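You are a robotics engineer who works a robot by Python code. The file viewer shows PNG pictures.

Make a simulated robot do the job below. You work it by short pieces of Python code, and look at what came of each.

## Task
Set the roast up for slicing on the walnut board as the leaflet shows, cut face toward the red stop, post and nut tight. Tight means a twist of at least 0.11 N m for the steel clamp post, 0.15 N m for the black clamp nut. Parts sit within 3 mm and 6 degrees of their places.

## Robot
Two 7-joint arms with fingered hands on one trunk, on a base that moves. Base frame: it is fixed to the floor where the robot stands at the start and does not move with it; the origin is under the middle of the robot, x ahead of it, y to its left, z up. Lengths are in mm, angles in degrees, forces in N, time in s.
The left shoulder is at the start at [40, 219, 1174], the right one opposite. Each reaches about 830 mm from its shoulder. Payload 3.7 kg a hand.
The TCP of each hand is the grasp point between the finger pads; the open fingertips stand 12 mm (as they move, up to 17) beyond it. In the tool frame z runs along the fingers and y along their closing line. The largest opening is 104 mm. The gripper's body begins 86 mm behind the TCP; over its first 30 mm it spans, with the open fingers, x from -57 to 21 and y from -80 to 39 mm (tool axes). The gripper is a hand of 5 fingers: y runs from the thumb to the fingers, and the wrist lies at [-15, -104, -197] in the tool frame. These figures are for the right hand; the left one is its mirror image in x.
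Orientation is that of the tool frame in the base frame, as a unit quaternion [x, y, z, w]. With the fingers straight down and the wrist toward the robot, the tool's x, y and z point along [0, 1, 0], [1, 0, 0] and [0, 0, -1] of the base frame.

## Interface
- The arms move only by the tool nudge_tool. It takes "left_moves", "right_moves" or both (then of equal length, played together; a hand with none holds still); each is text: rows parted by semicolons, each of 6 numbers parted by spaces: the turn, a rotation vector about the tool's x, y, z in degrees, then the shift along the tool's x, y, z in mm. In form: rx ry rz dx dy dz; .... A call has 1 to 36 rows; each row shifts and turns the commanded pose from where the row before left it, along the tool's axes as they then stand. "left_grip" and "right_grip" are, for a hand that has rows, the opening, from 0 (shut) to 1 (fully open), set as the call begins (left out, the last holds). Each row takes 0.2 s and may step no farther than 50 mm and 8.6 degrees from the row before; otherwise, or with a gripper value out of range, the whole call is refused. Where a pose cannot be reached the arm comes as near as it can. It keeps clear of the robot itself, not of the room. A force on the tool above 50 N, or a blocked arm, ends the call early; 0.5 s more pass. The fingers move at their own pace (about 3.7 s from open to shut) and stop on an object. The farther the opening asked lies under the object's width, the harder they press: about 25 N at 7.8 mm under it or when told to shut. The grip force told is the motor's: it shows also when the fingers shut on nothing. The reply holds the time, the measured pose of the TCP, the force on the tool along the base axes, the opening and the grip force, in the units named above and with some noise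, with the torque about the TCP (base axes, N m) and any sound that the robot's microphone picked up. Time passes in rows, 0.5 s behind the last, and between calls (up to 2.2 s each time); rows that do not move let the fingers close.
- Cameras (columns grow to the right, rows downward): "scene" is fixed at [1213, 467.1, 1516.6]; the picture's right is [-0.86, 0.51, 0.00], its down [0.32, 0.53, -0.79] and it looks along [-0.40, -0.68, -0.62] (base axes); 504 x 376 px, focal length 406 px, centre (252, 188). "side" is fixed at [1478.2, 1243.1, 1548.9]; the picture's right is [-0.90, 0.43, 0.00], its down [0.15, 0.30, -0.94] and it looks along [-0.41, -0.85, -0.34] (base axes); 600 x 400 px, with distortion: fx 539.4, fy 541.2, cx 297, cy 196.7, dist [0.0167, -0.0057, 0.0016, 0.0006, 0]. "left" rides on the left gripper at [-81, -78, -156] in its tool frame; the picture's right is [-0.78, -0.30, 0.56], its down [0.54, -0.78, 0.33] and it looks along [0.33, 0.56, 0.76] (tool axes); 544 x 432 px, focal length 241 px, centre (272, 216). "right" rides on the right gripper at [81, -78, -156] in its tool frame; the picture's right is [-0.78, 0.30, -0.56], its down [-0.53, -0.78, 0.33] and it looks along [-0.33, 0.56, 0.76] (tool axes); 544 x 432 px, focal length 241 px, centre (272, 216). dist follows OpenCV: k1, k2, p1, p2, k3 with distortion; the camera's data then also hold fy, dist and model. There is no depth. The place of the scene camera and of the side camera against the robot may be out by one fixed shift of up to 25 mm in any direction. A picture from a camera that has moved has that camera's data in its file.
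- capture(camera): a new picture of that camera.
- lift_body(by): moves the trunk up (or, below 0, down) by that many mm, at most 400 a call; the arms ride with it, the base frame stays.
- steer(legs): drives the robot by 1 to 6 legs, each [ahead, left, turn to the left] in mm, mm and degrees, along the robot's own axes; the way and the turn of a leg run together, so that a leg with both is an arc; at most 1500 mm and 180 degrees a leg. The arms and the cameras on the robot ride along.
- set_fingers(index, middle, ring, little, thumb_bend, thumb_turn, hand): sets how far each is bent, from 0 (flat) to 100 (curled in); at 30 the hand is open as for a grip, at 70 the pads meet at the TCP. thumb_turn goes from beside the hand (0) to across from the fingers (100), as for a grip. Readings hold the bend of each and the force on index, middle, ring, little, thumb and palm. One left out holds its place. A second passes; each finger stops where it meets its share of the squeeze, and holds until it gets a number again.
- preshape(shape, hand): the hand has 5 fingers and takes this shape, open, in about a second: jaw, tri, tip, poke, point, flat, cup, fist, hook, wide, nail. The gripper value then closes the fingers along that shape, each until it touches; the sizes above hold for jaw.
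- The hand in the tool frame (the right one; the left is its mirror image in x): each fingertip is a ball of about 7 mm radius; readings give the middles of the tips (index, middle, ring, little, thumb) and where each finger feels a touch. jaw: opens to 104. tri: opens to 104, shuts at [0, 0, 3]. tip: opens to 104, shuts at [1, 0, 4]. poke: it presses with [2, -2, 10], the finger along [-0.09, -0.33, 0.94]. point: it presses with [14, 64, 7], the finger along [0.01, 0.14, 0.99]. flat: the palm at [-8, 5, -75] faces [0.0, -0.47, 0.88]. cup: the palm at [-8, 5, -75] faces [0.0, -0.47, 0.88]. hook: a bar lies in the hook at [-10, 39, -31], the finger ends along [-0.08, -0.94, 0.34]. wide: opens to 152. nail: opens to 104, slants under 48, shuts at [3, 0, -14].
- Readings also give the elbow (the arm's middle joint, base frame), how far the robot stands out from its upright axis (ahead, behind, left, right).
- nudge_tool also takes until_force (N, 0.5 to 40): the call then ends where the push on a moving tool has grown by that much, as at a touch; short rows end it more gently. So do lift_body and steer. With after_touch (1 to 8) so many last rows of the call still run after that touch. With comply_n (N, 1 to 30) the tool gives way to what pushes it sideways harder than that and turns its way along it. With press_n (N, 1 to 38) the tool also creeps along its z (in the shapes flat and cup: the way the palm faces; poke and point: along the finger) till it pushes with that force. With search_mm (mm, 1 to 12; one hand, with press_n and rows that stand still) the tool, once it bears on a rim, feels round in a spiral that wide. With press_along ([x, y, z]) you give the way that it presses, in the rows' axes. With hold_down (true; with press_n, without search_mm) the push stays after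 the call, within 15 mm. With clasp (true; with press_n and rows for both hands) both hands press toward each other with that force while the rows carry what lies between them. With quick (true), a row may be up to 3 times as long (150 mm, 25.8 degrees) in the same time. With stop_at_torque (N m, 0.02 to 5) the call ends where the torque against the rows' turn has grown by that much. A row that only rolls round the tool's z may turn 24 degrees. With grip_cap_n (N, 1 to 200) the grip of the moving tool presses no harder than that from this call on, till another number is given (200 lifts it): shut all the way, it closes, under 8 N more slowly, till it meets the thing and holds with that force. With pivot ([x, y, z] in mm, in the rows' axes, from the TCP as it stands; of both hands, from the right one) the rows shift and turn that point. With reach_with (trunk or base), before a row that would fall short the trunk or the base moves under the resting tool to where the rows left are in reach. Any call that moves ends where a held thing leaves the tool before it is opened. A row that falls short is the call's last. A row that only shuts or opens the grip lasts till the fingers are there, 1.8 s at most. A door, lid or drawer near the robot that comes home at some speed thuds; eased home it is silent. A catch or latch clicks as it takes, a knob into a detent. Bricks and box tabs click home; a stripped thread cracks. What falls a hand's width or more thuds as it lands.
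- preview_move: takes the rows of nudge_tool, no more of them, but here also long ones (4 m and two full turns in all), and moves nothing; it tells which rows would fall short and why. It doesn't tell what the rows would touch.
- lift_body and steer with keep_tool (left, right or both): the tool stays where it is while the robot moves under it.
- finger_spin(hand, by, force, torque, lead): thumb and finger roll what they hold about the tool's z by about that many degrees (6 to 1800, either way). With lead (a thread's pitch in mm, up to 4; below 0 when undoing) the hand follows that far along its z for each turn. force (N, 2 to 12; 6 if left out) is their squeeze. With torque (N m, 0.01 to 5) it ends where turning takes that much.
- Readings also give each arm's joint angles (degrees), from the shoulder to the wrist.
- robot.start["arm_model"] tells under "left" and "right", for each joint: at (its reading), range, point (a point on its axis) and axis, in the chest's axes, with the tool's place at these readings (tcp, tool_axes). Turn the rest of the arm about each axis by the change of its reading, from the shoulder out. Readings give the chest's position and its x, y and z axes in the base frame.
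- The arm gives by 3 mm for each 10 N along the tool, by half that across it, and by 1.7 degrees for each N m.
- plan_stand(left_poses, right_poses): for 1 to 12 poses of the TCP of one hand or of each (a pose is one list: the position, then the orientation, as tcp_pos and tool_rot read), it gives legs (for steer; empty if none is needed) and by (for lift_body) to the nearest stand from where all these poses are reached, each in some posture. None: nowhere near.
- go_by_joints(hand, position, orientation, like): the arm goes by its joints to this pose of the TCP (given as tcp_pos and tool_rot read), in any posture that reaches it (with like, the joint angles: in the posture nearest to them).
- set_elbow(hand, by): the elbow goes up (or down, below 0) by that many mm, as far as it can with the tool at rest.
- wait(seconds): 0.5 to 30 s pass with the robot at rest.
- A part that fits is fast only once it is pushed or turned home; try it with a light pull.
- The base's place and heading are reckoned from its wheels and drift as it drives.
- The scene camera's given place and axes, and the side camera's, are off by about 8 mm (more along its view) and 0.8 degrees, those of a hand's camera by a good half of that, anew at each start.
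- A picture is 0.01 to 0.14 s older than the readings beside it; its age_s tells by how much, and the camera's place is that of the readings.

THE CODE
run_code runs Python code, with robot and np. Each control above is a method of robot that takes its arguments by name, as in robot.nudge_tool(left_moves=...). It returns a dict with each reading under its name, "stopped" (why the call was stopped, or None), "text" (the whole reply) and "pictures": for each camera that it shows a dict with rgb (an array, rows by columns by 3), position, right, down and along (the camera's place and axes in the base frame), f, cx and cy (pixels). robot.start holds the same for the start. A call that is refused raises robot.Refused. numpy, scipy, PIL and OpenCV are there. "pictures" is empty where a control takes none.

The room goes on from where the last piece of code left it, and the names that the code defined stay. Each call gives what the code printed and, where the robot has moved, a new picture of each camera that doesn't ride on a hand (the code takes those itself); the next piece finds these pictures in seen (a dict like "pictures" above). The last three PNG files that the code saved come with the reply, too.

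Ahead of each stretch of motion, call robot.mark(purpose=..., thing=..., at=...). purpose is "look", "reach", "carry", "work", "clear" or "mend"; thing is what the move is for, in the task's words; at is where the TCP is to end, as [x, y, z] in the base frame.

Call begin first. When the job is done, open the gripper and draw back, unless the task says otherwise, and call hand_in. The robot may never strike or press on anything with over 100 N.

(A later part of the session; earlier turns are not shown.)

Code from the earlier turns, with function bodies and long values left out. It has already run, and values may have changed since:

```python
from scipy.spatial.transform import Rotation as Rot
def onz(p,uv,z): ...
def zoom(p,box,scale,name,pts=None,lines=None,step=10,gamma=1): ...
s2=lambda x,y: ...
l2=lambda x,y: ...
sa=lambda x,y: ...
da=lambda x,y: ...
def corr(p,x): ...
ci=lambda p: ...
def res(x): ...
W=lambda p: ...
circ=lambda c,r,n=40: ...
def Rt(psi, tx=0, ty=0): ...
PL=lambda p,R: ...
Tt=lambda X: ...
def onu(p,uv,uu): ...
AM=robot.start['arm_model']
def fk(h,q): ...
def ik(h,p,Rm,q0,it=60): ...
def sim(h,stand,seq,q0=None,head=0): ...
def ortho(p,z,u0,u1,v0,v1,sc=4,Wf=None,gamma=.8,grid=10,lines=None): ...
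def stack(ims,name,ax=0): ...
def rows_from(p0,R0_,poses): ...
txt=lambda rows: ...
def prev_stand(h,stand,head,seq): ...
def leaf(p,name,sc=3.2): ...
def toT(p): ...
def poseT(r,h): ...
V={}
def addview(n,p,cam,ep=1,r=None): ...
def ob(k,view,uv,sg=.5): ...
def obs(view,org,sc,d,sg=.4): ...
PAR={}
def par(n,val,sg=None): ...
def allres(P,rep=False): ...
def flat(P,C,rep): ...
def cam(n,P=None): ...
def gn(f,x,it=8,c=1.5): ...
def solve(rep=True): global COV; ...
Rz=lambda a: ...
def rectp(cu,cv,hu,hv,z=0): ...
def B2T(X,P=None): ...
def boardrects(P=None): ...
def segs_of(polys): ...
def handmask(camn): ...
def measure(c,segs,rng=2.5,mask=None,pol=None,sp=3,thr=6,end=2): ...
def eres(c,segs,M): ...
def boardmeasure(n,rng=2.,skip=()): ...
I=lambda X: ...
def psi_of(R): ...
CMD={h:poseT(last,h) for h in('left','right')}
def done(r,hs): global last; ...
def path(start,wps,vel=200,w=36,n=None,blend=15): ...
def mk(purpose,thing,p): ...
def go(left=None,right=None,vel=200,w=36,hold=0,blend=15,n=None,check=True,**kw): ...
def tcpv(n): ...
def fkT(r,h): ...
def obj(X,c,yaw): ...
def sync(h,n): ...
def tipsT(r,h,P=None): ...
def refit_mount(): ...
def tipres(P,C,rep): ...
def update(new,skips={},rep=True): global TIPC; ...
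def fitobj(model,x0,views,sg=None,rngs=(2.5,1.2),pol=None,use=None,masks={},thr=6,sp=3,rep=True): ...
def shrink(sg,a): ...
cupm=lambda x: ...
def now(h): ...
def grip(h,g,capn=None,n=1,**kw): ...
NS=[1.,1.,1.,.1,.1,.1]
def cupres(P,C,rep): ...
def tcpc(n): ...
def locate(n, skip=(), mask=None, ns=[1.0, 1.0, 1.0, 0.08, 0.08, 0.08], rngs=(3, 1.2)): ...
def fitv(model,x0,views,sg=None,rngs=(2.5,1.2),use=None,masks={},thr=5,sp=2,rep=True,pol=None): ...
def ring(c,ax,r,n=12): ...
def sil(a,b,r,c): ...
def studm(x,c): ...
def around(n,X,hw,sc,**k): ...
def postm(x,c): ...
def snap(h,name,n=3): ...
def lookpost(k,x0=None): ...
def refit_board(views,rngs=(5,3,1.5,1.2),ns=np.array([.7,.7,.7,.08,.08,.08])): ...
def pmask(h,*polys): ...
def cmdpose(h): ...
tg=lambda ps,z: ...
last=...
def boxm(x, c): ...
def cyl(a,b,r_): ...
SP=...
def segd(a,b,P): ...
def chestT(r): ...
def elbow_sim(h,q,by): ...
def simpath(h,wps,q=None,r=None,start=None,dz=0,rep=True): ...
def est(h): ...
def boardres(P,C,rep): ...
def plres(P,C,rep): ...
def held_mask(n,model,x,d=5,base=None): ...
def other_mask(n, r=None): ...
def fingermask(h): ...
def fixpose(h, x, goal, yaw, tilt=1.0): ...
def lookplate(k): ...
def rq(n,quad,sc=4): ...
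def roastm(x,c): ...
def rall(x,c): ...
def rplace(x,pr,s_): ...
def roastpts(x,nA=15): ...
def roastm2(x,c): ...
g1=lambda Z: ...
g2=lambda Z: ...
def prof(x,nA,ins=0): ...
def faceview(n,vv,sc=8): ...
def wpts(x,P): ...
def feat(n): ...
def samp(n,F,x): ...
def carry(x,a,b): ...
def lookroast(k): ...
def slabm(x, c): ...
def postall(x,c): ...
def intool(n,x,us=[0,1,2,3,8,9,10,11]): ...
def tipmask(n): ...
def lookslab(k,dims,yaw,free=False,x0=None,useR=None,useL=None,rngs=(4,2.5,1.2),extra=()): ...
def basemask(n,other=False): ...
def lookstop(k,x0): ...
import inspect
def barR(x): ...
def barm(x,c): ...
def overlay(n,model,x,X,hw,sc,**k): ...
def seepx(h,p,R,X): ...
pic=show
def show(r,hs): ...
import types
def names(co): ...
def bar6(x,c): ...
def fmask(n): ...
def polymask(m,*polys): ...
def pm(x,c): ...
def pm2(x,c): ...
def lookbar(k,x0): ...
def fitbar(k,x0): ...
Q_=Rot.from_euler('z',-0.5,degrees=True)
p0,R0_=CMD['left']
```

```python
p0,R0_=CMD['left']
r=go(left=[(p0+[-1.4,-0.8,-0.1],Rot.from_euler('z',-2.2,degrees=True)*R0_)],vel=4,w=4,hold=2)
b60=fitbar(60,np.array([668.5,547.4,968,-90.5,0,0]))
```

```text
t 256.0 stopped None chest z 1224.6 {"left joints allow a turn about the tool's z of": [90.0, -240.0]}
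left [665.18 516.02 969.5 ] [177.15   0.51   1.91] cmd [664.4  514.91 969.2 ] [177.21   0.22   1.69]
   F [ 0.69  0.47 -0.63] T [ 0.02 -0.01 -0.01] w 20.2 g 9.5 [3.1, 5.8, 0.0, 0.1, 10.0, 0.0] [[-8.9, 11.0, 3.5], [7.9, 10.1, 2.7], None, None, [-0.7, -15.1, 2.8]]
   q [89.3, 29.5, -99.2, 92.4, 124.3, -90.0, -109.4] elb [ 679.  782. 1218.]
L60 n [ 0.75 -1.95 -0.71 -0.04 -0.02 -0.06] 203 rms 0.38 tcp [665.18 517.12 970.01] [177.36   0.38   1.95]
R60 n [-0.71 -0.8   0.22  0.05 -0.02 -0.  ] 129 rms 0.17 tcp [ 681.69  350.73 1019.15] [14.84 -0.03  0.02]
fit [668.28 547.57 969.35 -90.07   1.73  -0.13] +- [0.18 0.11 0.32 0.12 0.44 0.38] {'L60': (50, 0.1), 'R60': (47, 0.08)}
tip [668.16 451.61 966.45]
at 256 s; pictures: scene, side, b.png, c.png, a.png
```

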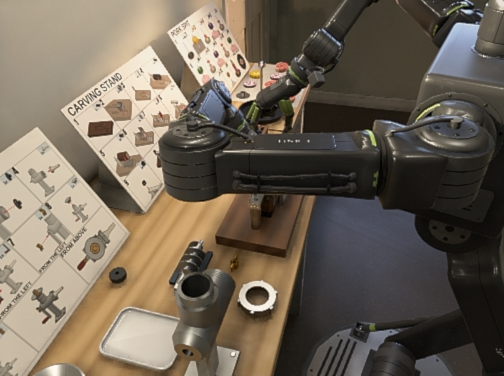

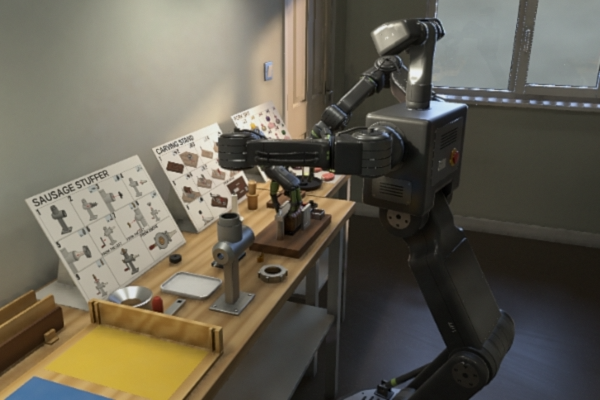

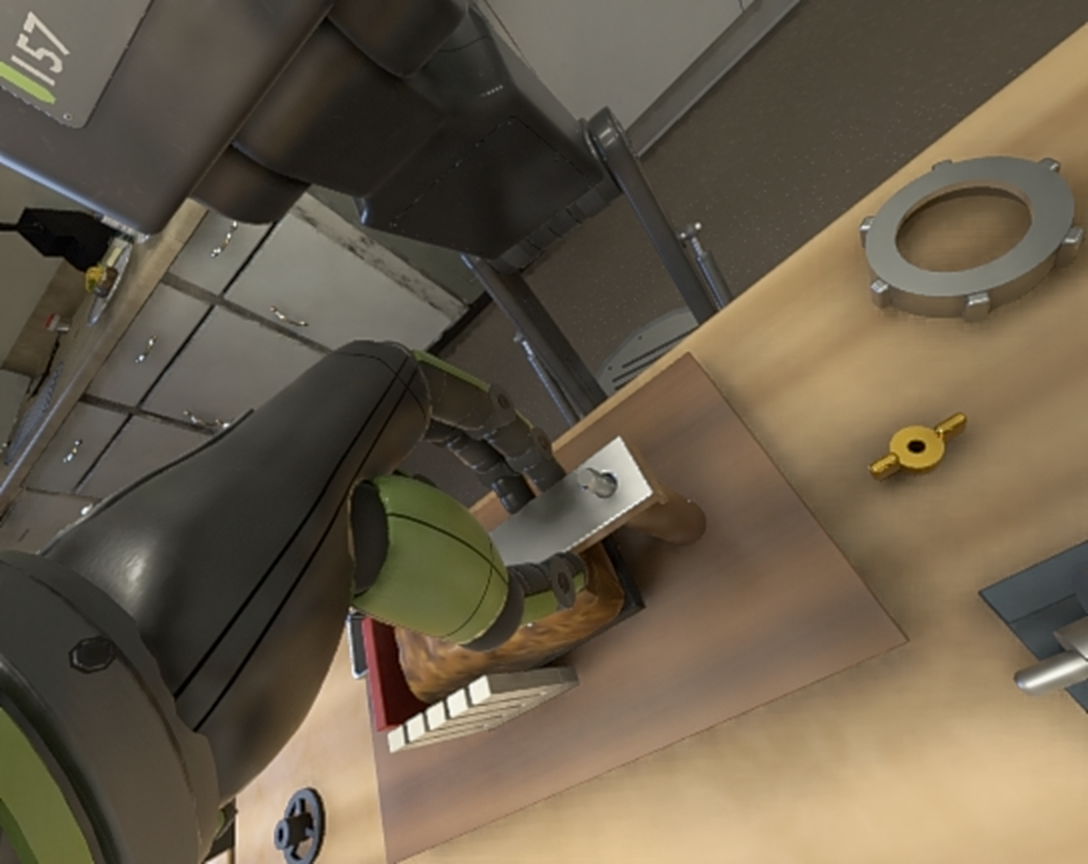

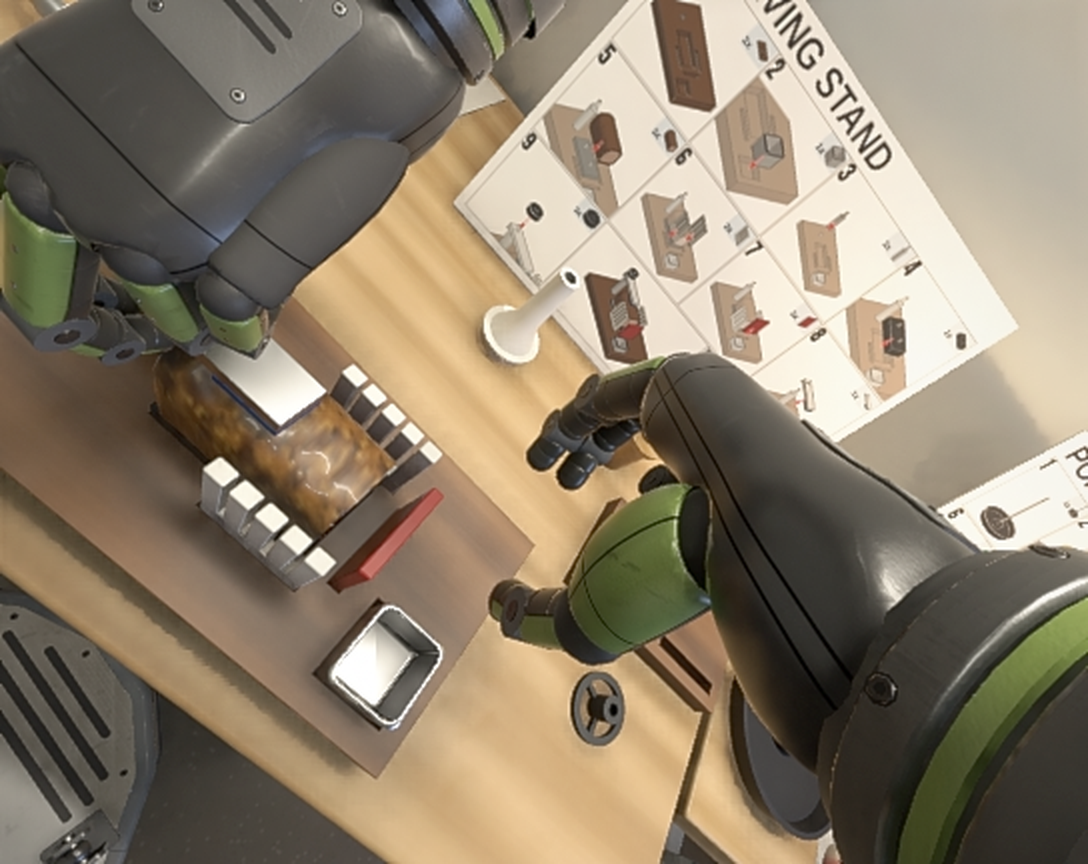

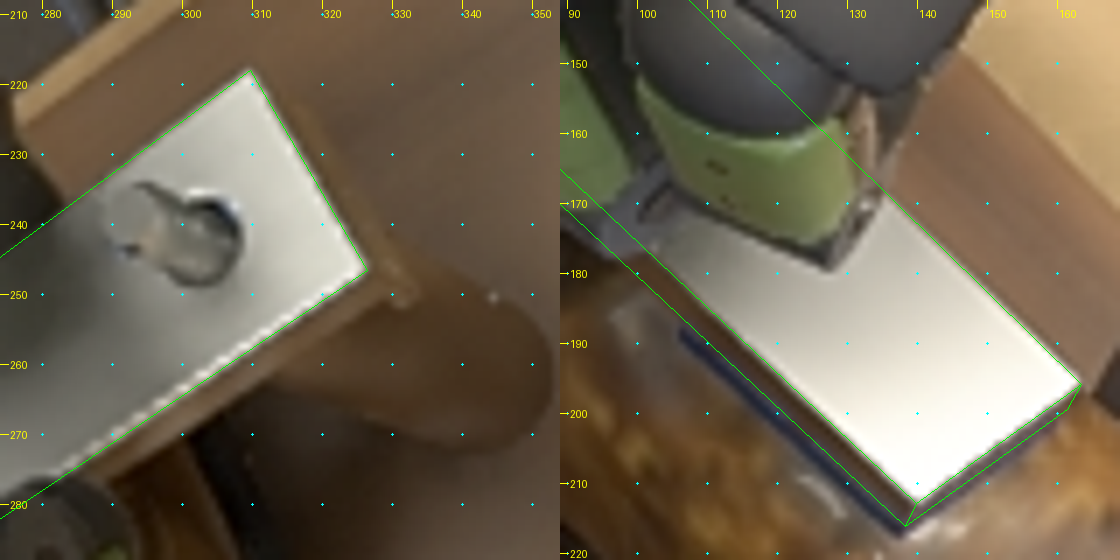

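```python
mk('clear','clamp bar',[665,515,1020])
r=grip('left',0.40)
b61=fitbar(61,np.array([668.5,547.4,967,-90.2,0,0]))
par('n_L51',PAR['n_L51'],NS)
ims=[]
for n in ['L49','L50','L51','R50','R8','L17','L2','L28']:
    try: ims.append(around(n,[910.5,738.5,870],25,7,gamma=0.55))
    except Exception as e: print(n,e)
stack(ims[:4],'b.png',1);stack(ims[4:],'c.png',1)
```

```text
t 257.5 stopped None chest z 1224.6 {"left joints allow a turn about the tool's z of": [90.0, -240.0]}
left [665.67 516.24 967.9 ] [177.26   0.61   1.95] cmd [664.4  514.91 969.2 ] [177.21   0.22   1.69]
   F [ 0.2  -0.02 -0.1 ] T [-0.    0.01  0.02] w 42.0 g 0.1 [0.0, 0.1, 0.0, 0.0, 0.0, 0.0] 
   q [89.1, 29.6, -99.2, 92.4, 124.2, -89.9, -109.4] elb [ 679.  782. 1218.]
   tips [[-8.7, 28.2, 4.1], [9.5, 28.4, 4.1], [24.3, -7.1, -56.8], [35.3, -8.3, -62.8], [0.6, -29.1, 2.8]]
L61 n [-0.07 -1.69 -0.41 -0.03 -0.07 -0.  ] 207 rms 0.36 tcp [664.97 517.44 969.09] [177.46   0.38   1.96]
R61 n [-0.67 -0.62  0.3   0.05 -0.02 -0.01] 129 rms 0.17 tcp [ 681.52  350.57 1019.07] [14.84 -0.04  0.02]
fit [667.96 547.43 968.34 -90.07   1.33  -0.43] +- [0.16 0.09 0.23 0.12 0.36 0.29] {'L61': (81, 0.17), 'R61': (49, 0.1)}
tip [667.85 451.46 966.12]
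at 258 s; pictures: scene, side, a.png, b.png, c.png
```

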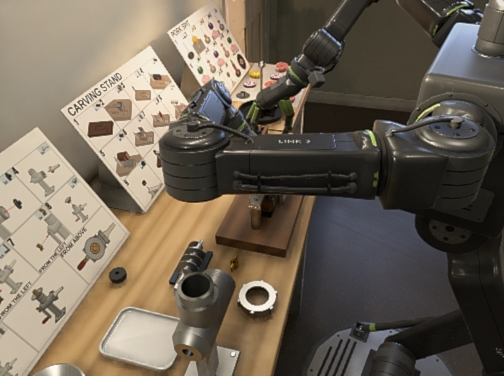

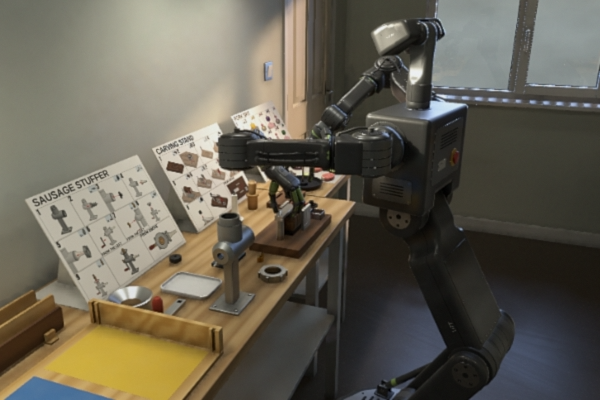

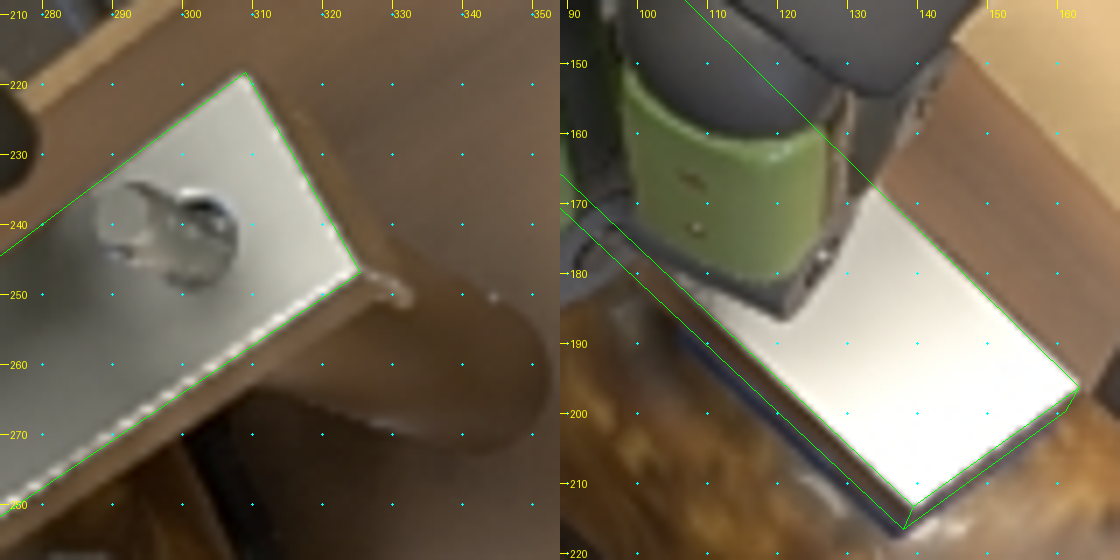

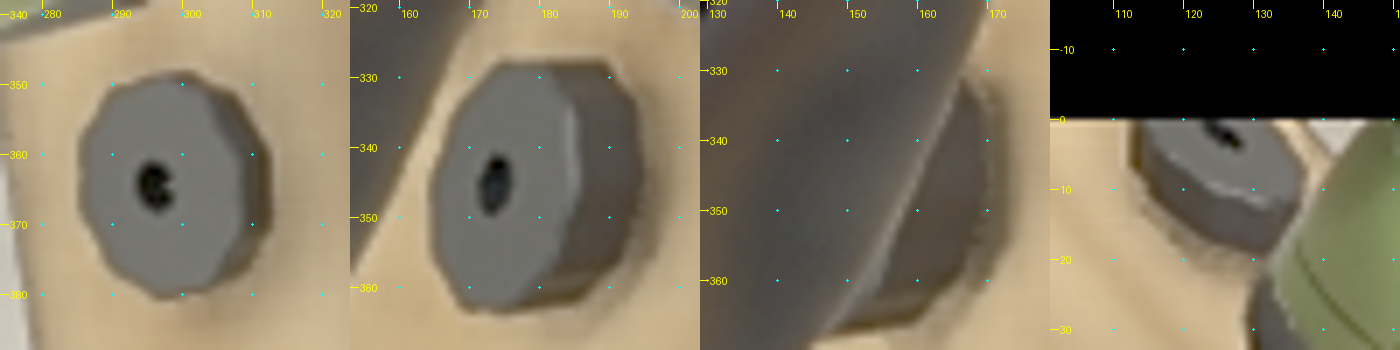

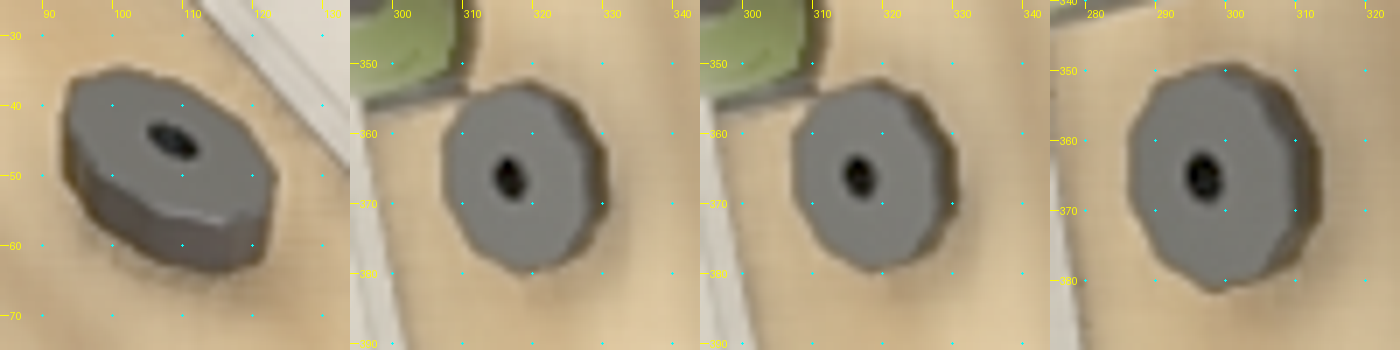

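```python
def nutN(N):
    def m(x,c):
        Rm_=barR(x); an=np.arange(N)*2*np.pi/N+np.pi/N
        t=x[:3]+(np.c_[np.cos(an),np.sin(an),0*an]*x[6]/np.cos(np.pi/N))@Rm_.T
        b_=t-Rm_[:,2]*x[7]
        sg=[[t[i],t[(i+1)%N]] for i in range(N)]
        for i in range(N):
            mid=(b_[i]+b_[(i+1)%N])/2; nn=mid-b_.mean(0)
            vis=nn@(c['position']-mid)>0
            sg.append([b_[i],b_[(i+1)%N] if vis else b_[i]+0.001])
        return np.concatenate([np.array(sg),ring(np.array(x[:3]),Rm_[:,2],x[8],8)])
    return m
nv=['L49','L50','R8','L17','L2','L28']
import warnings;warnings.simplefilter('ignore')
res={}
for N in (10,12):
    for ph in np.arange(0,360/N,120/N):
        print(N,ph,end=' ')
        res[N,ph]=fitv(nutN(N),[910.5,738.6,877,ph,0,0,15,13,3.5],nv,sg=[3,3,3,20,0.5,0.5,3,5,1],rngs=(3,2,1.2),sp=1)
```

```text
10 0.0 fit [910.82 738.78 876.22  -8.85   1.64   0.77  16.53  12.4    3.74] +- [0.06 0.04 0.09 0.46 0.24 0.26 0.03 0.13 0.08] {'L49': (129, 0.36), 'L50': (58, 0.89), 'R8': (112, 0.4), 'L17': (107, 0.33), 'L2': (107, 0.29), 'L28': (130, 0.31)}
10 12.0 fit [910.61 738.75 876.51  23.25   1.47   0.4   16.42  12.43   3.75] +- [0.06 0.04 0.09 0.48 0.25 0.26 0.03 0.13 0.08] {'L49': (123, 0.35), 'L50': (70, 0.87), 'R8': (117, 0.34), 'L17': (100, 0.29), 'L2': (100, 0.27), 'L28': (124, 0.3)}
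10 24.0 fit [910.71 738.73 876.41  23.73   1.75   0.1   16.34  12.85   3.75] +- [0.06 0.04 0.09 0.49 0.26 0.26 0.03 0.13 0.08] {'L49': (121, 0.35), 'L50': (71, 0.84), 'R8': (115, 0.38), 'L17': (98, 0.28), 'L2': (98, 0.25), 'L28': (122, 0.3)}
12 0.0 fit [910.81 738.8  876.21   0.52   0.75   0.16  16.55  12.56   3.76] +- [0.06 0.04 0.09 0.61 0.24 0.26 0.03 0.13 0.08] {'L49': (121, 0.4), 'L50': (71, 0.79), 'R8': (111, 0.43), 'L17': (104, 0.37), 'L2': (104, 0.35), 'L28': (120, 0.36)}
12 10.0 fit [910.68 738.72 876.43  10.94   1.88  -0.01  16.45  12.83   3.76] +- [0.06 0.04 0.09 0.62 0.25 0.26 0.03 0.13 0.08] {'L49': (121, 0.41), 'L50': (71, 0.84), 'R8': (115, 0.42), 'L17': (99, 0.36), 'L2': (98, 0.32), 'L28': (122, 0.38)}
12 20.0 fit [910.8  738.72 876.25  21.14   0.92   1.24  16.68  11.99   3.76] +- [0.06 0.04 0.09 0.6  0.24 0.27 0.03 0.13 0.08] {'L49': (123, 0.4), 'L50': (63, 0.76), 'R8': (111, 0.44), 'L17': (102, 0.36), 'L2': (102, 0.33), 'L28': (123, 0.38)}
at 258 s; pictures: none, as the robot has not moved
```

```python
ims=[]
for n in ['L49','L50','R8','L28']:
    o_=ortho(cam(n),876.4,885,935,713,763,sc=7,gamma=0.5,lines=list(nutN(10)(res[10,24.0],cam(n)))[:0])
    ims.append(o_)
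stack(ims,'a.png',1)
nut=fitv(nutN(10),res[10,24.0],['L49','R8','L17','L2','L28'],sg=[3,3,3,20,0.1,0.1,3,5,1],rngs=(1.5,1.0),sp=1)
n50=fitv(nutN(10),nut-[1.5,-0.5,1.5,0,0,0,0,0,0],['L50'],sg=[3,3,1,20,0.1,0.1,0.3,5,1],rngs=(2.5,1.5,1.0),sp=1)
stack([overlay('L49',nutN(10),nut,nut[:3],25,8,gamma=0.55),overlay('R8',nutN(10),nut,nut[:3],25,8,gamma=0.55),overlay('L50',nutN(10),n50,nut[:3],25,8,gamma=0.55)],'b.png',1)
for ps in (-48,-84,-120):
    print(ps);simpath('left',[([665,515,1020],Rt(-183)),([790,620,1030],Rt((-183+ps)/2)),([905,735,960],Rt(ps)),([910.7,738.7,875],Rt(ps))])
```

```text
fit [910.3  738.66 877.12  24.08   1.72   0.18  16.33  12.65   3.8 ] +- [0.07 0.04 0.11 0.51 0.1  0.1  0.03 0.14 0.08] {'L49': (120, 0.33), 'R8': (117, 0.31), 'L17': (98, 0.27), 'L2': (97, 0.23), 'L28': (122, 0.29)}
fit [908.32 738.12 875.41  25.38   1.71   0.17  16.27  12.43   3.83] +- [0.83 0.86 0.89 1.   0.1  0.1  0.1  0.15 0.18] {'L50': (130, 0.32)}
-48
[ 665  515 1020] e 0.0 [  94.   28.  -97.   91.  129.  -95. -106.] elb [ 683.  774. 1242.] axis dist upper/fore/hand/cam [148. 149. 294. 242.] jm 20
[ 790  620 1030] e 0.1 [ 96.  53. -99.  85. 130. -75. -76.] elb [ 629.  902. 1244.] axis dist upper/fore/hand/cam [153. 151. 216. 182.] jm 20
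[905 735 960] e 0.2 [  95.   64. -110.   81.  112.  -41.  -28.] elb [ 591.  946. 1232.] axis dist upper/fore/hand/cam [153. 111. 184. 155.] jm 35
[911. 739. 875.] e 0.0 [  83.   59. -109.   72.  118.  -32.  -38.] elb [ 606.  929. 1195.] axis dist upper/fore/hand/cam [116.  60. 174. 134.] jm 36
-84
[ 665  515 1020] e 0.0 [  94.   28.  -97.   91.  129.  -95. -106.] elb [ 683.  774. 1242.] axis dist upper/fore/hand/cam [148. 149. 294. 242.] jm 20
[ 790  620 1030] e 0.1 [ 95.  47. -98.  77. 131. -87. -92.] elb [ 647.  873. 1242.] axis dist upper/fore/hand/cam [152. 152. 219. 194.] jm 20
[905 735 960] e 0.1 [  87.   54. -100.   57.  132.  -68.  -78.] elb [ 627.  904. 1212.] axis dist upper/fore/hand/cam [123. 110. 206. 150.] jm 29
[911. 739. 875.] e 0.0 [ 77.  48. -99.  45. 136. -64. -89.] elb [ 639.  878. 1168.] axis dist upper/fore/hand/cam [ 80.  61. 223. 137.] jm 28
-120
[ 665  515 1020] e 0.0 [  94.   28.  -97.   91.  129.  -95. -106.] elb [ 683.  774. 1242.] axis dist upper/fore/hand/cam [148. 149. 294. 242.] jm 20
[ 790  620 1030] e 0.1 [  95.   41.  -98.   71.  130.  -98. -107.] elb [ 662.  843. 1242.] axis dist upper/fore/hand/cam [153. 154. 219. 218.] jm 17
[905 735 960] e 0.3 [  84.   30.  -99.   13.  131. -103. -122.] elb [ 680.  783. 1192.] axis dist upper/fore/hand/cam [120. 120. 208. 191.] jm 11
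[911. 739. 875.] e 15.3 [  76.   30. -100.   14.  135.  -93. -126.] elb [ 676.  760. 1146.] axis dist upper/fore/hand/cam [110. 108. 236. 193.] jm 6
at 258 s; pictures: a.png, b.png
```

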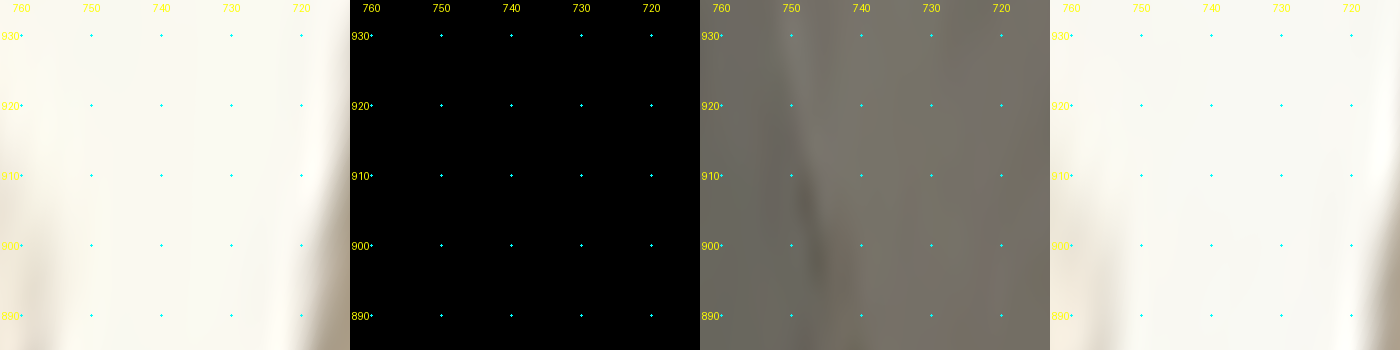

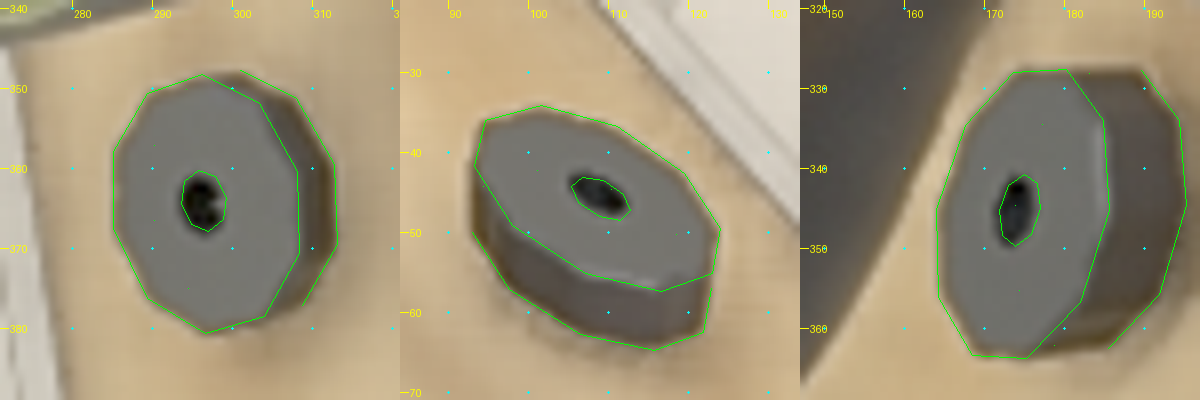

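```python
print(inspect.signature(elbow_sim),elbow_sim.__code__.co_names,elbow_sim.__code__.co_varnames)
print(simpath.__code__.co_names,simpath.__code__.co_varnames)
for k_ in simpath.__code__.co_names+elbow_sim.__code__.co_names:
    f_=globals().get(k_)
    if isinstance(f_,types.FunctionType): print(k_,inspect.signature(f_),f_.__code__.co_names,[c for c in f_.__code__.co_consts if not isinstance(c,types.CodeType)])
zoom(cam('L50'),(225,30,315,150),8,'a.png',gamma=0.6)
```

```text
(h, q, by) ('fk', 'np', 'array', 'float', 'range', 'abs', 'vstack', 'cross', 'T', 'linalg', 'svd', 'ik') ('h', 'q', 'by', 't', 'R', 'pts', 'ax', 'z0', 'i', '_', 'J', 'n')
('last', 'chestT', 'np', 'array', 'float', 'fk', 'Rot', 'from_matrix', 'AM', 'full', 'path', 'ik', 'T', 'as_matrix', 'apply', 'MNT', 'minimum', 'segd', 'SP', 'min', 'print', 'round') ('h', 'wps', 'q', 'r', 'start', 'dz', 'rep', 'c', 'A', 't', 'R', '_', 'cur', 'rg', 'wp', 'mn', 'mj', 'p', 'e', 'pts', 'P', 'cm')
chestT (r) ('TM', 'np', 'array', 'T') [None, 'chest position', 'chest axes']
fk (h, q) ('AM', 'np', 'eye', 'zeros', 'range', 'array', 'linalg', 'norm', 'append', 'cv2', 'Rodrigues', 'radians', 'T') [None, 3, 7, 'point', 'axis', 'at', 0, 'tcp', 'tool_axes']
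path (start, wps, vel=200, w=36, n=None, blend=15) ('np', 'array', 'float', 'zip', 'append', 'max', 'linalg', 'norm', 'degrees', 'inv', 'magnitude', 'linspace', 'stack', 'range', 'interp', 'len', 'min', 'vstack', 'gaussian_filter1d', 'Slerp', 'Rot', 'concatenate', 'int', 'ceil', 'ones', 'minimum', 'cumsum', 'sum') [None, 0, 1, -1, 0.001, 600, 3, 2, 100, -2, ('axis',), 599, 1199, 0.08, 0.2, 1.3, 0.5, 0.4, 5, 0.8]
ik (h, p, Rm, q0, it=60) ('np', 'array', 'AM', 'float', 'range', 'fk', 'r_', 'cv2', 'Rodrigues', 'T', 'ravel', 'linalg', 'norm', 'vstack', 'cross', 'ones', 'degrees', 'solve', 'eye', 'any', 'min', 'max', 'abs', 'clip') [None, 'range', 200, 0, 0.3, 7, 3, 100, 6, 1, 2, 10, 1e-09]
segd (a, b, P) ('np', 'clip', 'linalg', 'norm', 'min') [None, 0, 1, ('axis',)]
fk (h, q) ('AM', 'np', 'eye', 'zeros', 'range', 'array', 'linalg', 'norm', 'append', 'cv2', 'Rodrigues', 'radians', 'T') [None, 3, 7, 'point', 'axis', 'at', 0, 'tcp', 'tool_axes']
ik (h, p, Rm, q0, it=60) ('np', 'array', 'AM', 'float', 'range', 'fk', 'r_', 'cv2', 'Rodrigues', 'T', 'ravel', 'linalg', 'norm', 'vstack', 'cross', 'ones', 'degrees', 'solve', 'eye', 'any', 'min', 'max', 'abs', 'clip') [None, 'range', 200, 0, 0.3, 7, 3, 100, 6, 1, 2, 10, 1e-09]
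at 258 s; pictures: a.png
```

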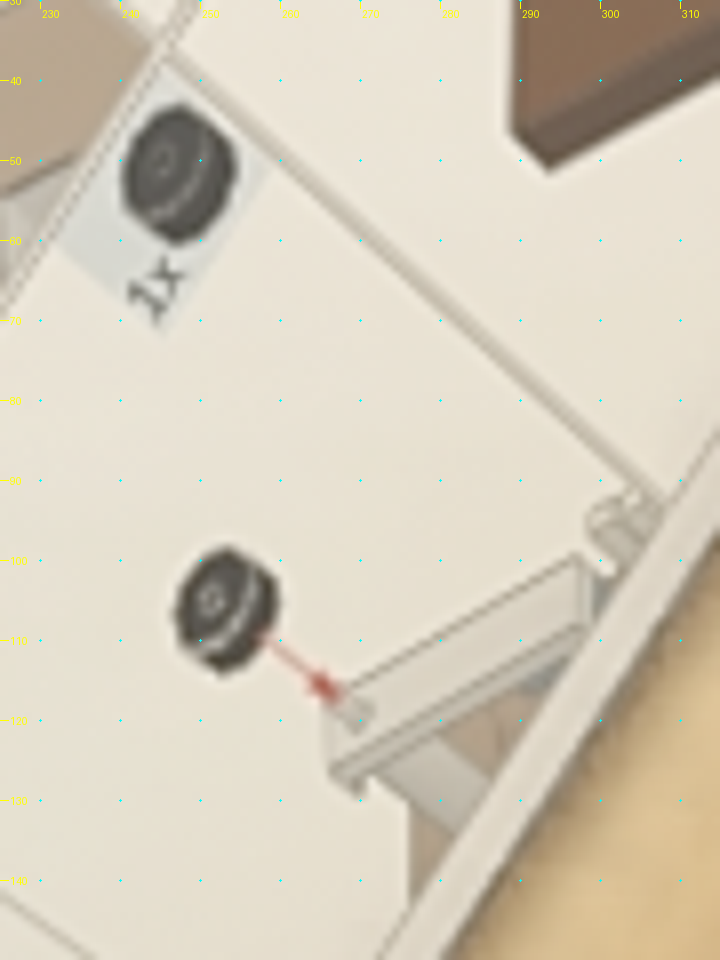

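```python
print(SP.shape,SP.min(0),SP.max(0), [a_['range'] for a_ in AM['left']['joints']] if isinstance(AM['left'],dict) and 'joints' in AM['left'] else AM['left']['range'])
for ps in (-47.5,-11.5):
    out=simpath('left',[([665,515,1020],Rt(-183)),([790,620,1030],Rt((-183+ps)/2)),([908,737,925],Rt(ps))])
    q1=out[0] if isinstance(out,tuple) else out
    for by in (0,30,50,70):
        q2=elbow_sim('left',q1,by) if by else q1
        print(ps,'by',by)
        simpath('left',[([910.5,738.7,875],Rt(ps)),([905,735,950],Rt(ps)),([669,547,1030],Rt(-85)),([669,547,980],Rt(-85))],q=q2)
```

```text
(108, 3) [628.18 811.97 977.18] [ 687.82  915.03 1089.  ] [[-66.0, 170.0], [-23.0, 147.0], [-147.0, 147.0], [2.0, 144.0], [-164.0, 164.0], [-115.0, 115.0], [-172.0, 172.0]]
[ 665  515 1020] e 0.0 [  94.   28.  -97.   91.  129.  -95. -106.] elb [ 683.  774. 1242.] axis dist upper/fore/hand/cam [148. 149. 294. 242.] jm 20
[ 790  620 1030] e 0.1 [ 96.  53. -99.  85. 130. -75. -76.] elb [ 628.  902. 1244.] axis dist upper/fore/hand/cam [153. 151. 216. 182.] jm 20
[908 737 925] e 0.2 [  91.   62. -111.   78.  114.  -36.  -31.] elb [ 597.  940. 1220.] axis dist upper/fore/hand/cam [144.  90. 176. 141.] jm 35
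-47.5 by 0
[910. 739. 875.] e 0.0 [  83.   59. -110.   73.  118.  -32.  -37.] elb [ 606.  929. 1197.] axis dist upper/fore/hand/cam [117.  61. 174. 134.] jm 36
[905 735 950] e 0.0 [  95.   63. -112.   80.  112.  -39.  -27.] elb [ 592.  945. 1230.] axis dist upper/fore/hand/cam [119.  63. 173. 134.] jm 35
[ 669  547 1030] e 0.3 [ 108.   60. -110.  127.  100.  -44.   -9.] elb [ 599.  933. 1272.] axis dist upper/fore/hand/cam [160. 106. 161. 152.] jm 17
[669 547 980] e 0.0 [ 102.   59. -114.  126.   91.  -38.   -7.] elb [ 607.  927. 1254.] axis dist upper/fore/hand/cam [170. 140. 208. 213.] jm 17
-47.5 by 30
[910. 739. 875.] e 0.0 [  93.   57. -126.   73.  132.  -27.  -44.] elb [ 616.  919. 1221.] axis dist upper/fore/hand/cam [136.  75. 174. 134.] jm 17
[905 735 950] e 0.0 [ 108.   60. -132.   80.  126.  -32.  -34.] elb [ 600.  934. 1264.] axis dist upper/fore/hand/cam [139.  77. 173. 134.] jm 15
[ 669  547 1030] e 0.3 [ 128.   53. -135.  127.  110.  -31.  -14.] elb [ 595.  913. 1337.] axis dist upper/fore/hand/cam [186. 123. 161. 152.] jm 9
[669 547 980] e 0.0 [ 122.   50. -140.  126.  101.  -23.  -11.] elb [ 612.  898. 1325.] axis dist upper/fore/hand/cam [227. 179. 208. 213.] jm 7
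-47.5 by 50
[910. 739. 875.] e 0.0 [  98.   54. -135.   73.  144.  -24.  -51.] elb [ 623.  910. 1237.] axis dist upper/fore/hand/cam [149.  84. 174. 134.] jm 6
[905 735 950] e 0.0 [ 114.   56. -144.   80.  139.  -28.  -42.] elb [ 607.  921. 1286.] axis dist upper/fore/hand/cam [152.  86. 173. 134.] jm 3
[ 669  547 1030] e 0.0 [ 133.   49. -141.  127.  116.  -26.  -19.] elb [ 592.  901. 1360.] axis dist upper/fore/hand/cam [202. 133. 161. 152.] jm 2
[669 547 980] e 0.1 [ 126.   47. -145.  126.  106.  -18.  -14.] elb [ 612.  886. 1344.] axis dist upper/fore/hand/cam [241. 188. 208. 213.] jm 2
-47.5 by 70
[910. 739. 875.] e 0.0 [  99.   53. -139.   73.  149.  -23.  -54.] elb [ 625.  906. 1242.] axis dist upper/fore/hand/cam [154.  87. 174. 134.] jm 2
[905 735 950] e 0.0 [ 115.   55. -145.   80.  140.  -28.  -42.] elb [ 607.  920. 1288.] axis dist upper/fore/hand/cam [156.  90. 173. 134.] jm 2
[ 669  547 1030] e 0.0 [ 133.   49. -141.  127.  116.  -26.  -19.] elb [ 592.  901. 1360.] axis dist upper/fore/hand/cam [202. 133. 161. 152.] jm 2
[669 547 980] e 0.1 [ 126.   47. -145.  126.  106.  -18.  -14.] elb [ 612.  886. 1344.] axis dist upper/fore/hand/cam [241. 188. 208. 213.] jm 2
[ 665  515 1020] e 0.0 [  94.   28.  -97.   91.  129.  -95. -106.] elb [ 683.  774. 1242.] axis dist upper/fore/hand/cam [148. 149. 294. 242.] jm 20
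[ 790  620 1030] e 0.2 [  99.   59. -101.   94.  125.  -63.  -58.] elb [ 609.  927. 1247.] axis dist upper/fore/hand/cam [153. 151. 209. 185.] jm 21
[908 737 925] e 0.3 [  97.   62. -119.   92.   62.  -38.   50.] elb [ 596.  941. 1234.] axis dist upper/fore/hand/cam [158.  91. 158. 158.] jm 28
-11.5 by 0
[910. 739. 875.] e 0.0 [  90.   59. -119.   87.   57.  -32.   55.] elb [ 607.  930. 1215.] axis dist upper/fore/hand/cam [134.  63. 142. 142.] jm 28
[905 735 950] e 0.0 [ 100.   63. -118.   94.   65.  -42.   48.] elb [ 590.  946. 1243.] axis dist upper/fore/hand/cam [136.  65. 143. 143.] jm 28
[ 669  547 1030] e 0.2 [ 109.   60. -112.  127.  100.  -43.   -9.] elb [ 599.  932. 1275.] axis dist upper/fore/hand/cam [171. 107. 155. 158.] jm 17
[669 547 980] e 0.0 [ 104.   59. -116.  126.   92.  -37.   -8.] elb [ 607.  926. 1258.] axis dist upper/fore/hand/cam [173. 142. 208. 213.] jm 17
-11.5 by 30
[910. 739. 875.] e 0.0 [  99.   56. -134.   87.   57.  -27.   62.] elb [ 618.  916. 1241.] axis dist upper/fore/hand/cam [155.  78. 142. 142.] jm 12
[905 735 950] e 0.0 [ 112.   59. -135.   94.   67.  -35.   53.] elb [ 598.  934. 1275.] axis dist upper/fore/hand/cam [157.  80. 143. 143.] jm 12
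[ 669  547 1030] e 0.2 [ 122.   56. -127.  127.  106.  -36.  -12.] elb [ 597.  922. 1314.] axis dist upper/fore/hand/cam [195. 121. 155. 158.] jm 10
[669 547 980] e 0.0 [ 116.   54. -131.  126.   97.  -29.   -9.] elb [ 611.  912. 1299.] axis dist upper/fore/hand/cam [207. 166. 208. 213.] jm 16
-11.5 by 50
[910. 739. 875.] e 0.0 [ 104.   53. -142.   87.   57.  -24.   67.] elb [ 624.  906. 1256.] axis dist upper/fore/hand/cam [167.  87. 142. 142.] jm 3
[905 735 950] e 0.0 [ 118.   56. -145.   94.   69.  -30.   57.] elb [ 603.  921. 1297.] axis dist upper/fore/hand/cam [170.  88. 143. 143.] jm 2
[ 669  547 1030] e 0.2 [ 126.   54. -133.  127.  109.  -32.  -13.] elb [ 595.  915. 1331.] axis dist upper/fore/hand/cam [210. 130. 155. 158.] jm 2
[669 547 980] e 0.0 [ 121.   51. -137.  126.  100.  -24.  -10.] elb [ 612.  902. 1318.] axis dist upper/fore/hand/cam [221. 175. 208. 213.] jm 10
-11.5 by 70
[910. 739. 875.] e 0.0 [ 104.   53. -142.   87.   56.  -23.   68.] elb [ 625.  905. 1257.] axis dist upper/fore/hand/cam [168.  87. 142. 142.] jm 2
[905 735 950] e 0.0 [ 118.   56. -145.   94.   69.  -30.   57.] elb [ 603.  921. 1297.] axis dist upper/fore/hand/cam [170.  89. 143. 143.] jm 2
[ 669  547 1030] e 0.2 [ 126.   54. -133.  127.  109.  -32.  -13.] elb [ 595.  915. 1331.] axis dist upper/fore/hand/cam [210. 130. 155. 158.] jm 2
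[669 547 980] e 0.0 [ 121.   51. -137.  126.  100.  -24.  -10.] elb [ 612.  902. 1318.] axis dist upper/fore/hand/cam [221. 175. 208. 213.] jm 10
at 258 s; pictures: none, as the robot has not moved
```

```python
def tri2(obs):
    A_=np.zeros((3,3));b_=np.zeros(3)
    for n,uv in obs:
        c_=cam(n);o_=np.array(c_['position']);d_=onz(c_,np.array(uv,float),o_[2]-100)-o_;d_/=np.linalg.norm(d_)
        P_2=np.eye(3)-np.outer(d_,d_);A_+=P_2;b_+=P_2@o_
    return np.linalg.solve(A_,b_)
print('carving top right',tri2([('L49',(97,49)),('R50',(509,163))]),'bottom left',tri2([('L49',(256,237)),('R50',(227,102))]))
print('stuffer leaflet bottom',onz(cam('L49'),np.array([263,278.5]),861),onz(cam('L49'),np.array([286,431.]),861))
print([k for k in V if k[0] in 'SD'][-6:])
Sn=[k for k in V if k[0]=='S'][-1];Dn=[k for k in V if k[0]=='D'][-1]
print('stuffer leaflet top right',tri2([(Sn,(39,127.5)),(Dn,(137,154))]))
```

```text
carving top right [1104.62  123.85 1123.72] bottom left [953.67 541.3  862.4 ]
stuffer leaflet bottom [952.77 615.98 861.  ] [950.8  806.08 861.  ]
['D41', 'S41', 'D45', 'S45', 'D46', 'D48']
stuffer leaflet top right [1095.95  620.12 1126.17]
at 258 s; pictures: none, as the robot has not moved
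```

```python
def ray_tool(n,uv,nl,xs):
    c_=cam(n);o_=np.array(c_['position']);d_=onz(c_,np.array(uv,float),o_[2]-100)-o_
    p_,R_=tcpc(nl);o_=R_.inv().apply(o_-p_);d_=R_.inv().apply(d_)
    return [ (o_+d_*(x_-o_[0])/d_[0]).round(0) for x_ in xs]
for nm,uv in [('little PIP low',(131,175)),('little PIP side',(138,165)),('little MCP',(120,148)),('little MCP side',(137,150)),('ring PIP',(97,172))]:
    print(nm,ray_tool('R54',uv,'L54',(35,45,52,58)))
zoom(cam('R54'),(0,60,230,200),6,'a.png',gamma=0.6)
print(last['left_fingertips'])
```

```text
little PIP low [array([ 35., -10.,  12.]), array([ 45.,   2., -17.]), array([ 52.,  11., -37.]), array([ 58.,  18., -55.])]
little PIP side [array([ 35., -15.,  -1.]), array([ 45.,  -2., -28.]), array([ 52.,   7., -47.]), array([ 58.,  14., -63.])]
little MCP [array([ 35.,   5., -41.]), array([ 45.,  15., -63.]), array([ 52.,  22., -78.]), array([ 58.,  28., -91.])]
little MCP side [array([ 35., -10., -28.]), array([ 45.,   2., -51.]), array([ 52.,  11., -68.]), array([ 58.,  18., -82.])]
ring PIP [array([ 35.,  21., -23.]), array([ 45.,  28., -48.]), array([ 52.,  34., -64.]), array([ 58.,  39., -79.])]
[[-8.7, 28.2, 4.1], [9.5, 28.4, 4.1], [24.3, -7.1, -56.8], [35.3, -8.3, -62.8], [0.6, -29.1, 2.8]]
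at 258 s; pictures: a.png
```

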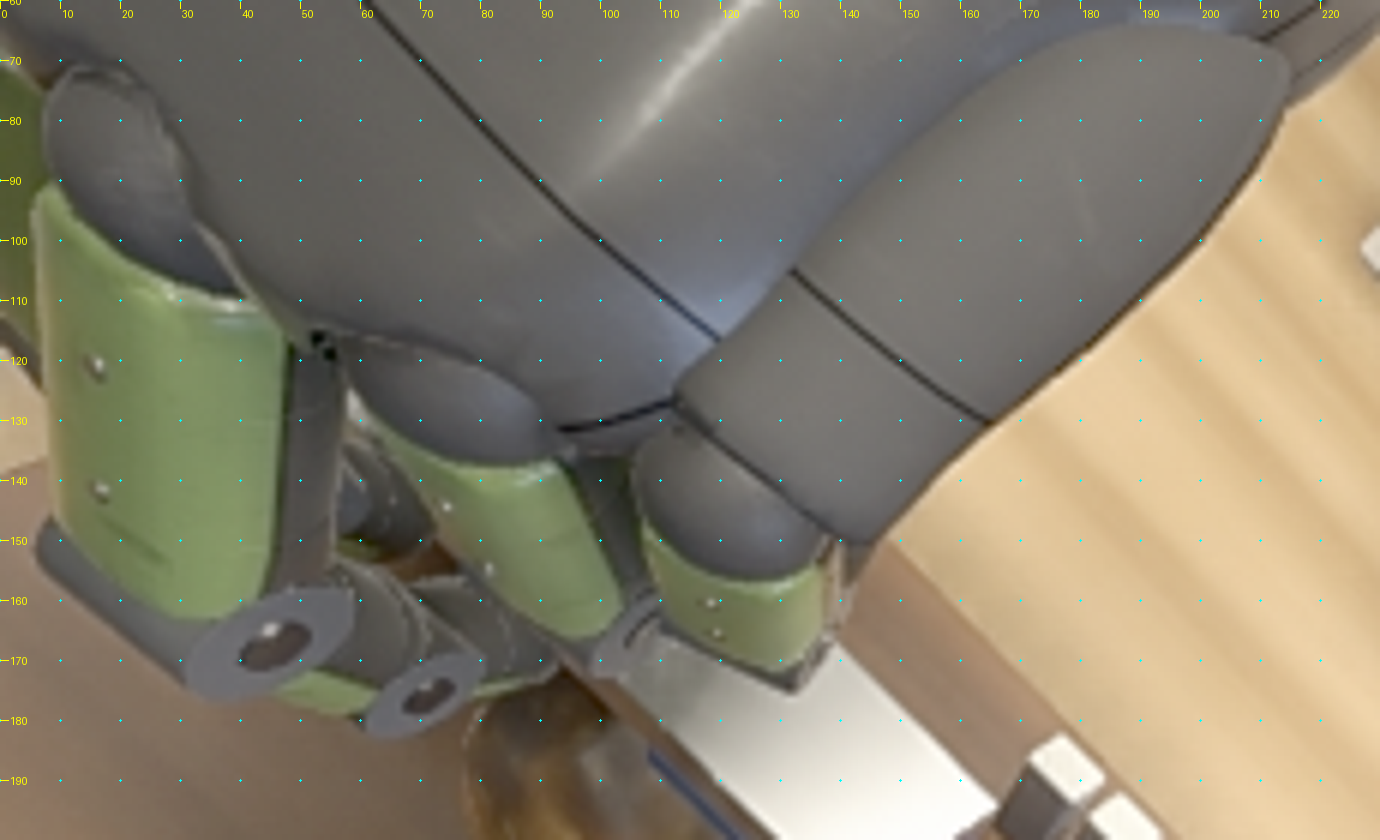

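```python
mk('reach','black clamp nut',[910.4,738.7,875.5])
wps=[([664.5,515,1022],Rt(-182.8)),([790,620,1030],Rt(-112)),([905,733,965],Rt(-52)),([910.4,738.7,928],Rt(-47.5))]
simpath('left',wps)
r=go(left=wps,vel=170,hold=1,left_grip=0.48)
snap('left','L62');snap('right','R62')
pic('L62','a.png');pic('R62','b.png')
simpath('left',[([910.4,738.7,875.5],Rt(-47.5))])
for by in (40,55,70): simpath('left',[([910.4,738.7,875.5],Rt(-47.5))],q=elbow_sim('left',last['left_joint angles'],by))
```

```text
[ 664.  515. 1022.] e 0.0 [  94.   28.  -97.   92.  129.  -95. -106.] elb [ 683.  775. 1243.] axis dist upper/fore/hand/cam [148. 149. 294. 242.] jm 20
[ 790  620 1030] e 0.1 [ 97.  54. -99.  87. 129. -73. -73.] elb [ 625.  907. 1244.] axis dist upper/fore/hand/cam [153. 151. 215. 181.] jm 20
[905 733 965] e 0.1 [  95.   63. -109.   79.  115.  -43.  -34.] elb [ 593.  944. 1231.] axis dist upper/fore/hand/cam [155. 114. 191. 156.] jm 35
[910. 739. 928.] e 0.0 [  91.   62. -110.   77.  114.  -37.  -31.] elb [ 597.  940. 1220.] axis dist upper/fore/hand/cam [144.  92. 178. 149.] jm 37
t 263.2 stopped None chest z 1222.7 {"left joints allow a turn about the tool's z of": [60.0, -10.0]}
left [913.63 739.45 928.1 ] [-47.87  -0.23   0.12] cmd [910.4 738.7 928. ] [-47.5   0.    0. ]
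   F [ 0.2  0.5 -0.7] T [ 0.02 -0.02 -0.01] w 48.4 g 0.0 [0.0, 0.0, 0.0, 0.0, 0.0, 0.0] 
   q [90.8, 62.3, -109.8, 76.9, 114.5, -37.5, -32.0] elb [ 596.  940. 1219.]
[910. 739. 876.] e 0.0 [  84.   60. -110.   74.  117.  -32.  -36.] elb [ 606.  932. 1196.] axis dist upper/fore/hand/cam [117.  60. 174. 134.] jm 37
[910. 739. 876.] e 0.0 [  96.   56. -132.   74.  137.  -25.  -47.] elb [ 620.  917. 1230.] axis dist upper/fore/hand/cam [143.  80. 174. 134.] jm 12
[910. 739. 876.] e 0.0 [ 100.   54. -138.   74.  146.  -23.  -52.] elb [ 625.  910. 1241.] axis dist upper/fore/hand/cam [153.  87. 174. 134.] jm 4
[910. 739. 876.] e 0.0 [ 101.   53. -140.   74.  149.  -23.  -54.] elb [ 627.  908. 1243.] axis dist upper/fore/hand/cam [155.  88. 174. 134.] jm 2
at 263 s; pictures: scene, side, a.png, b.png
```

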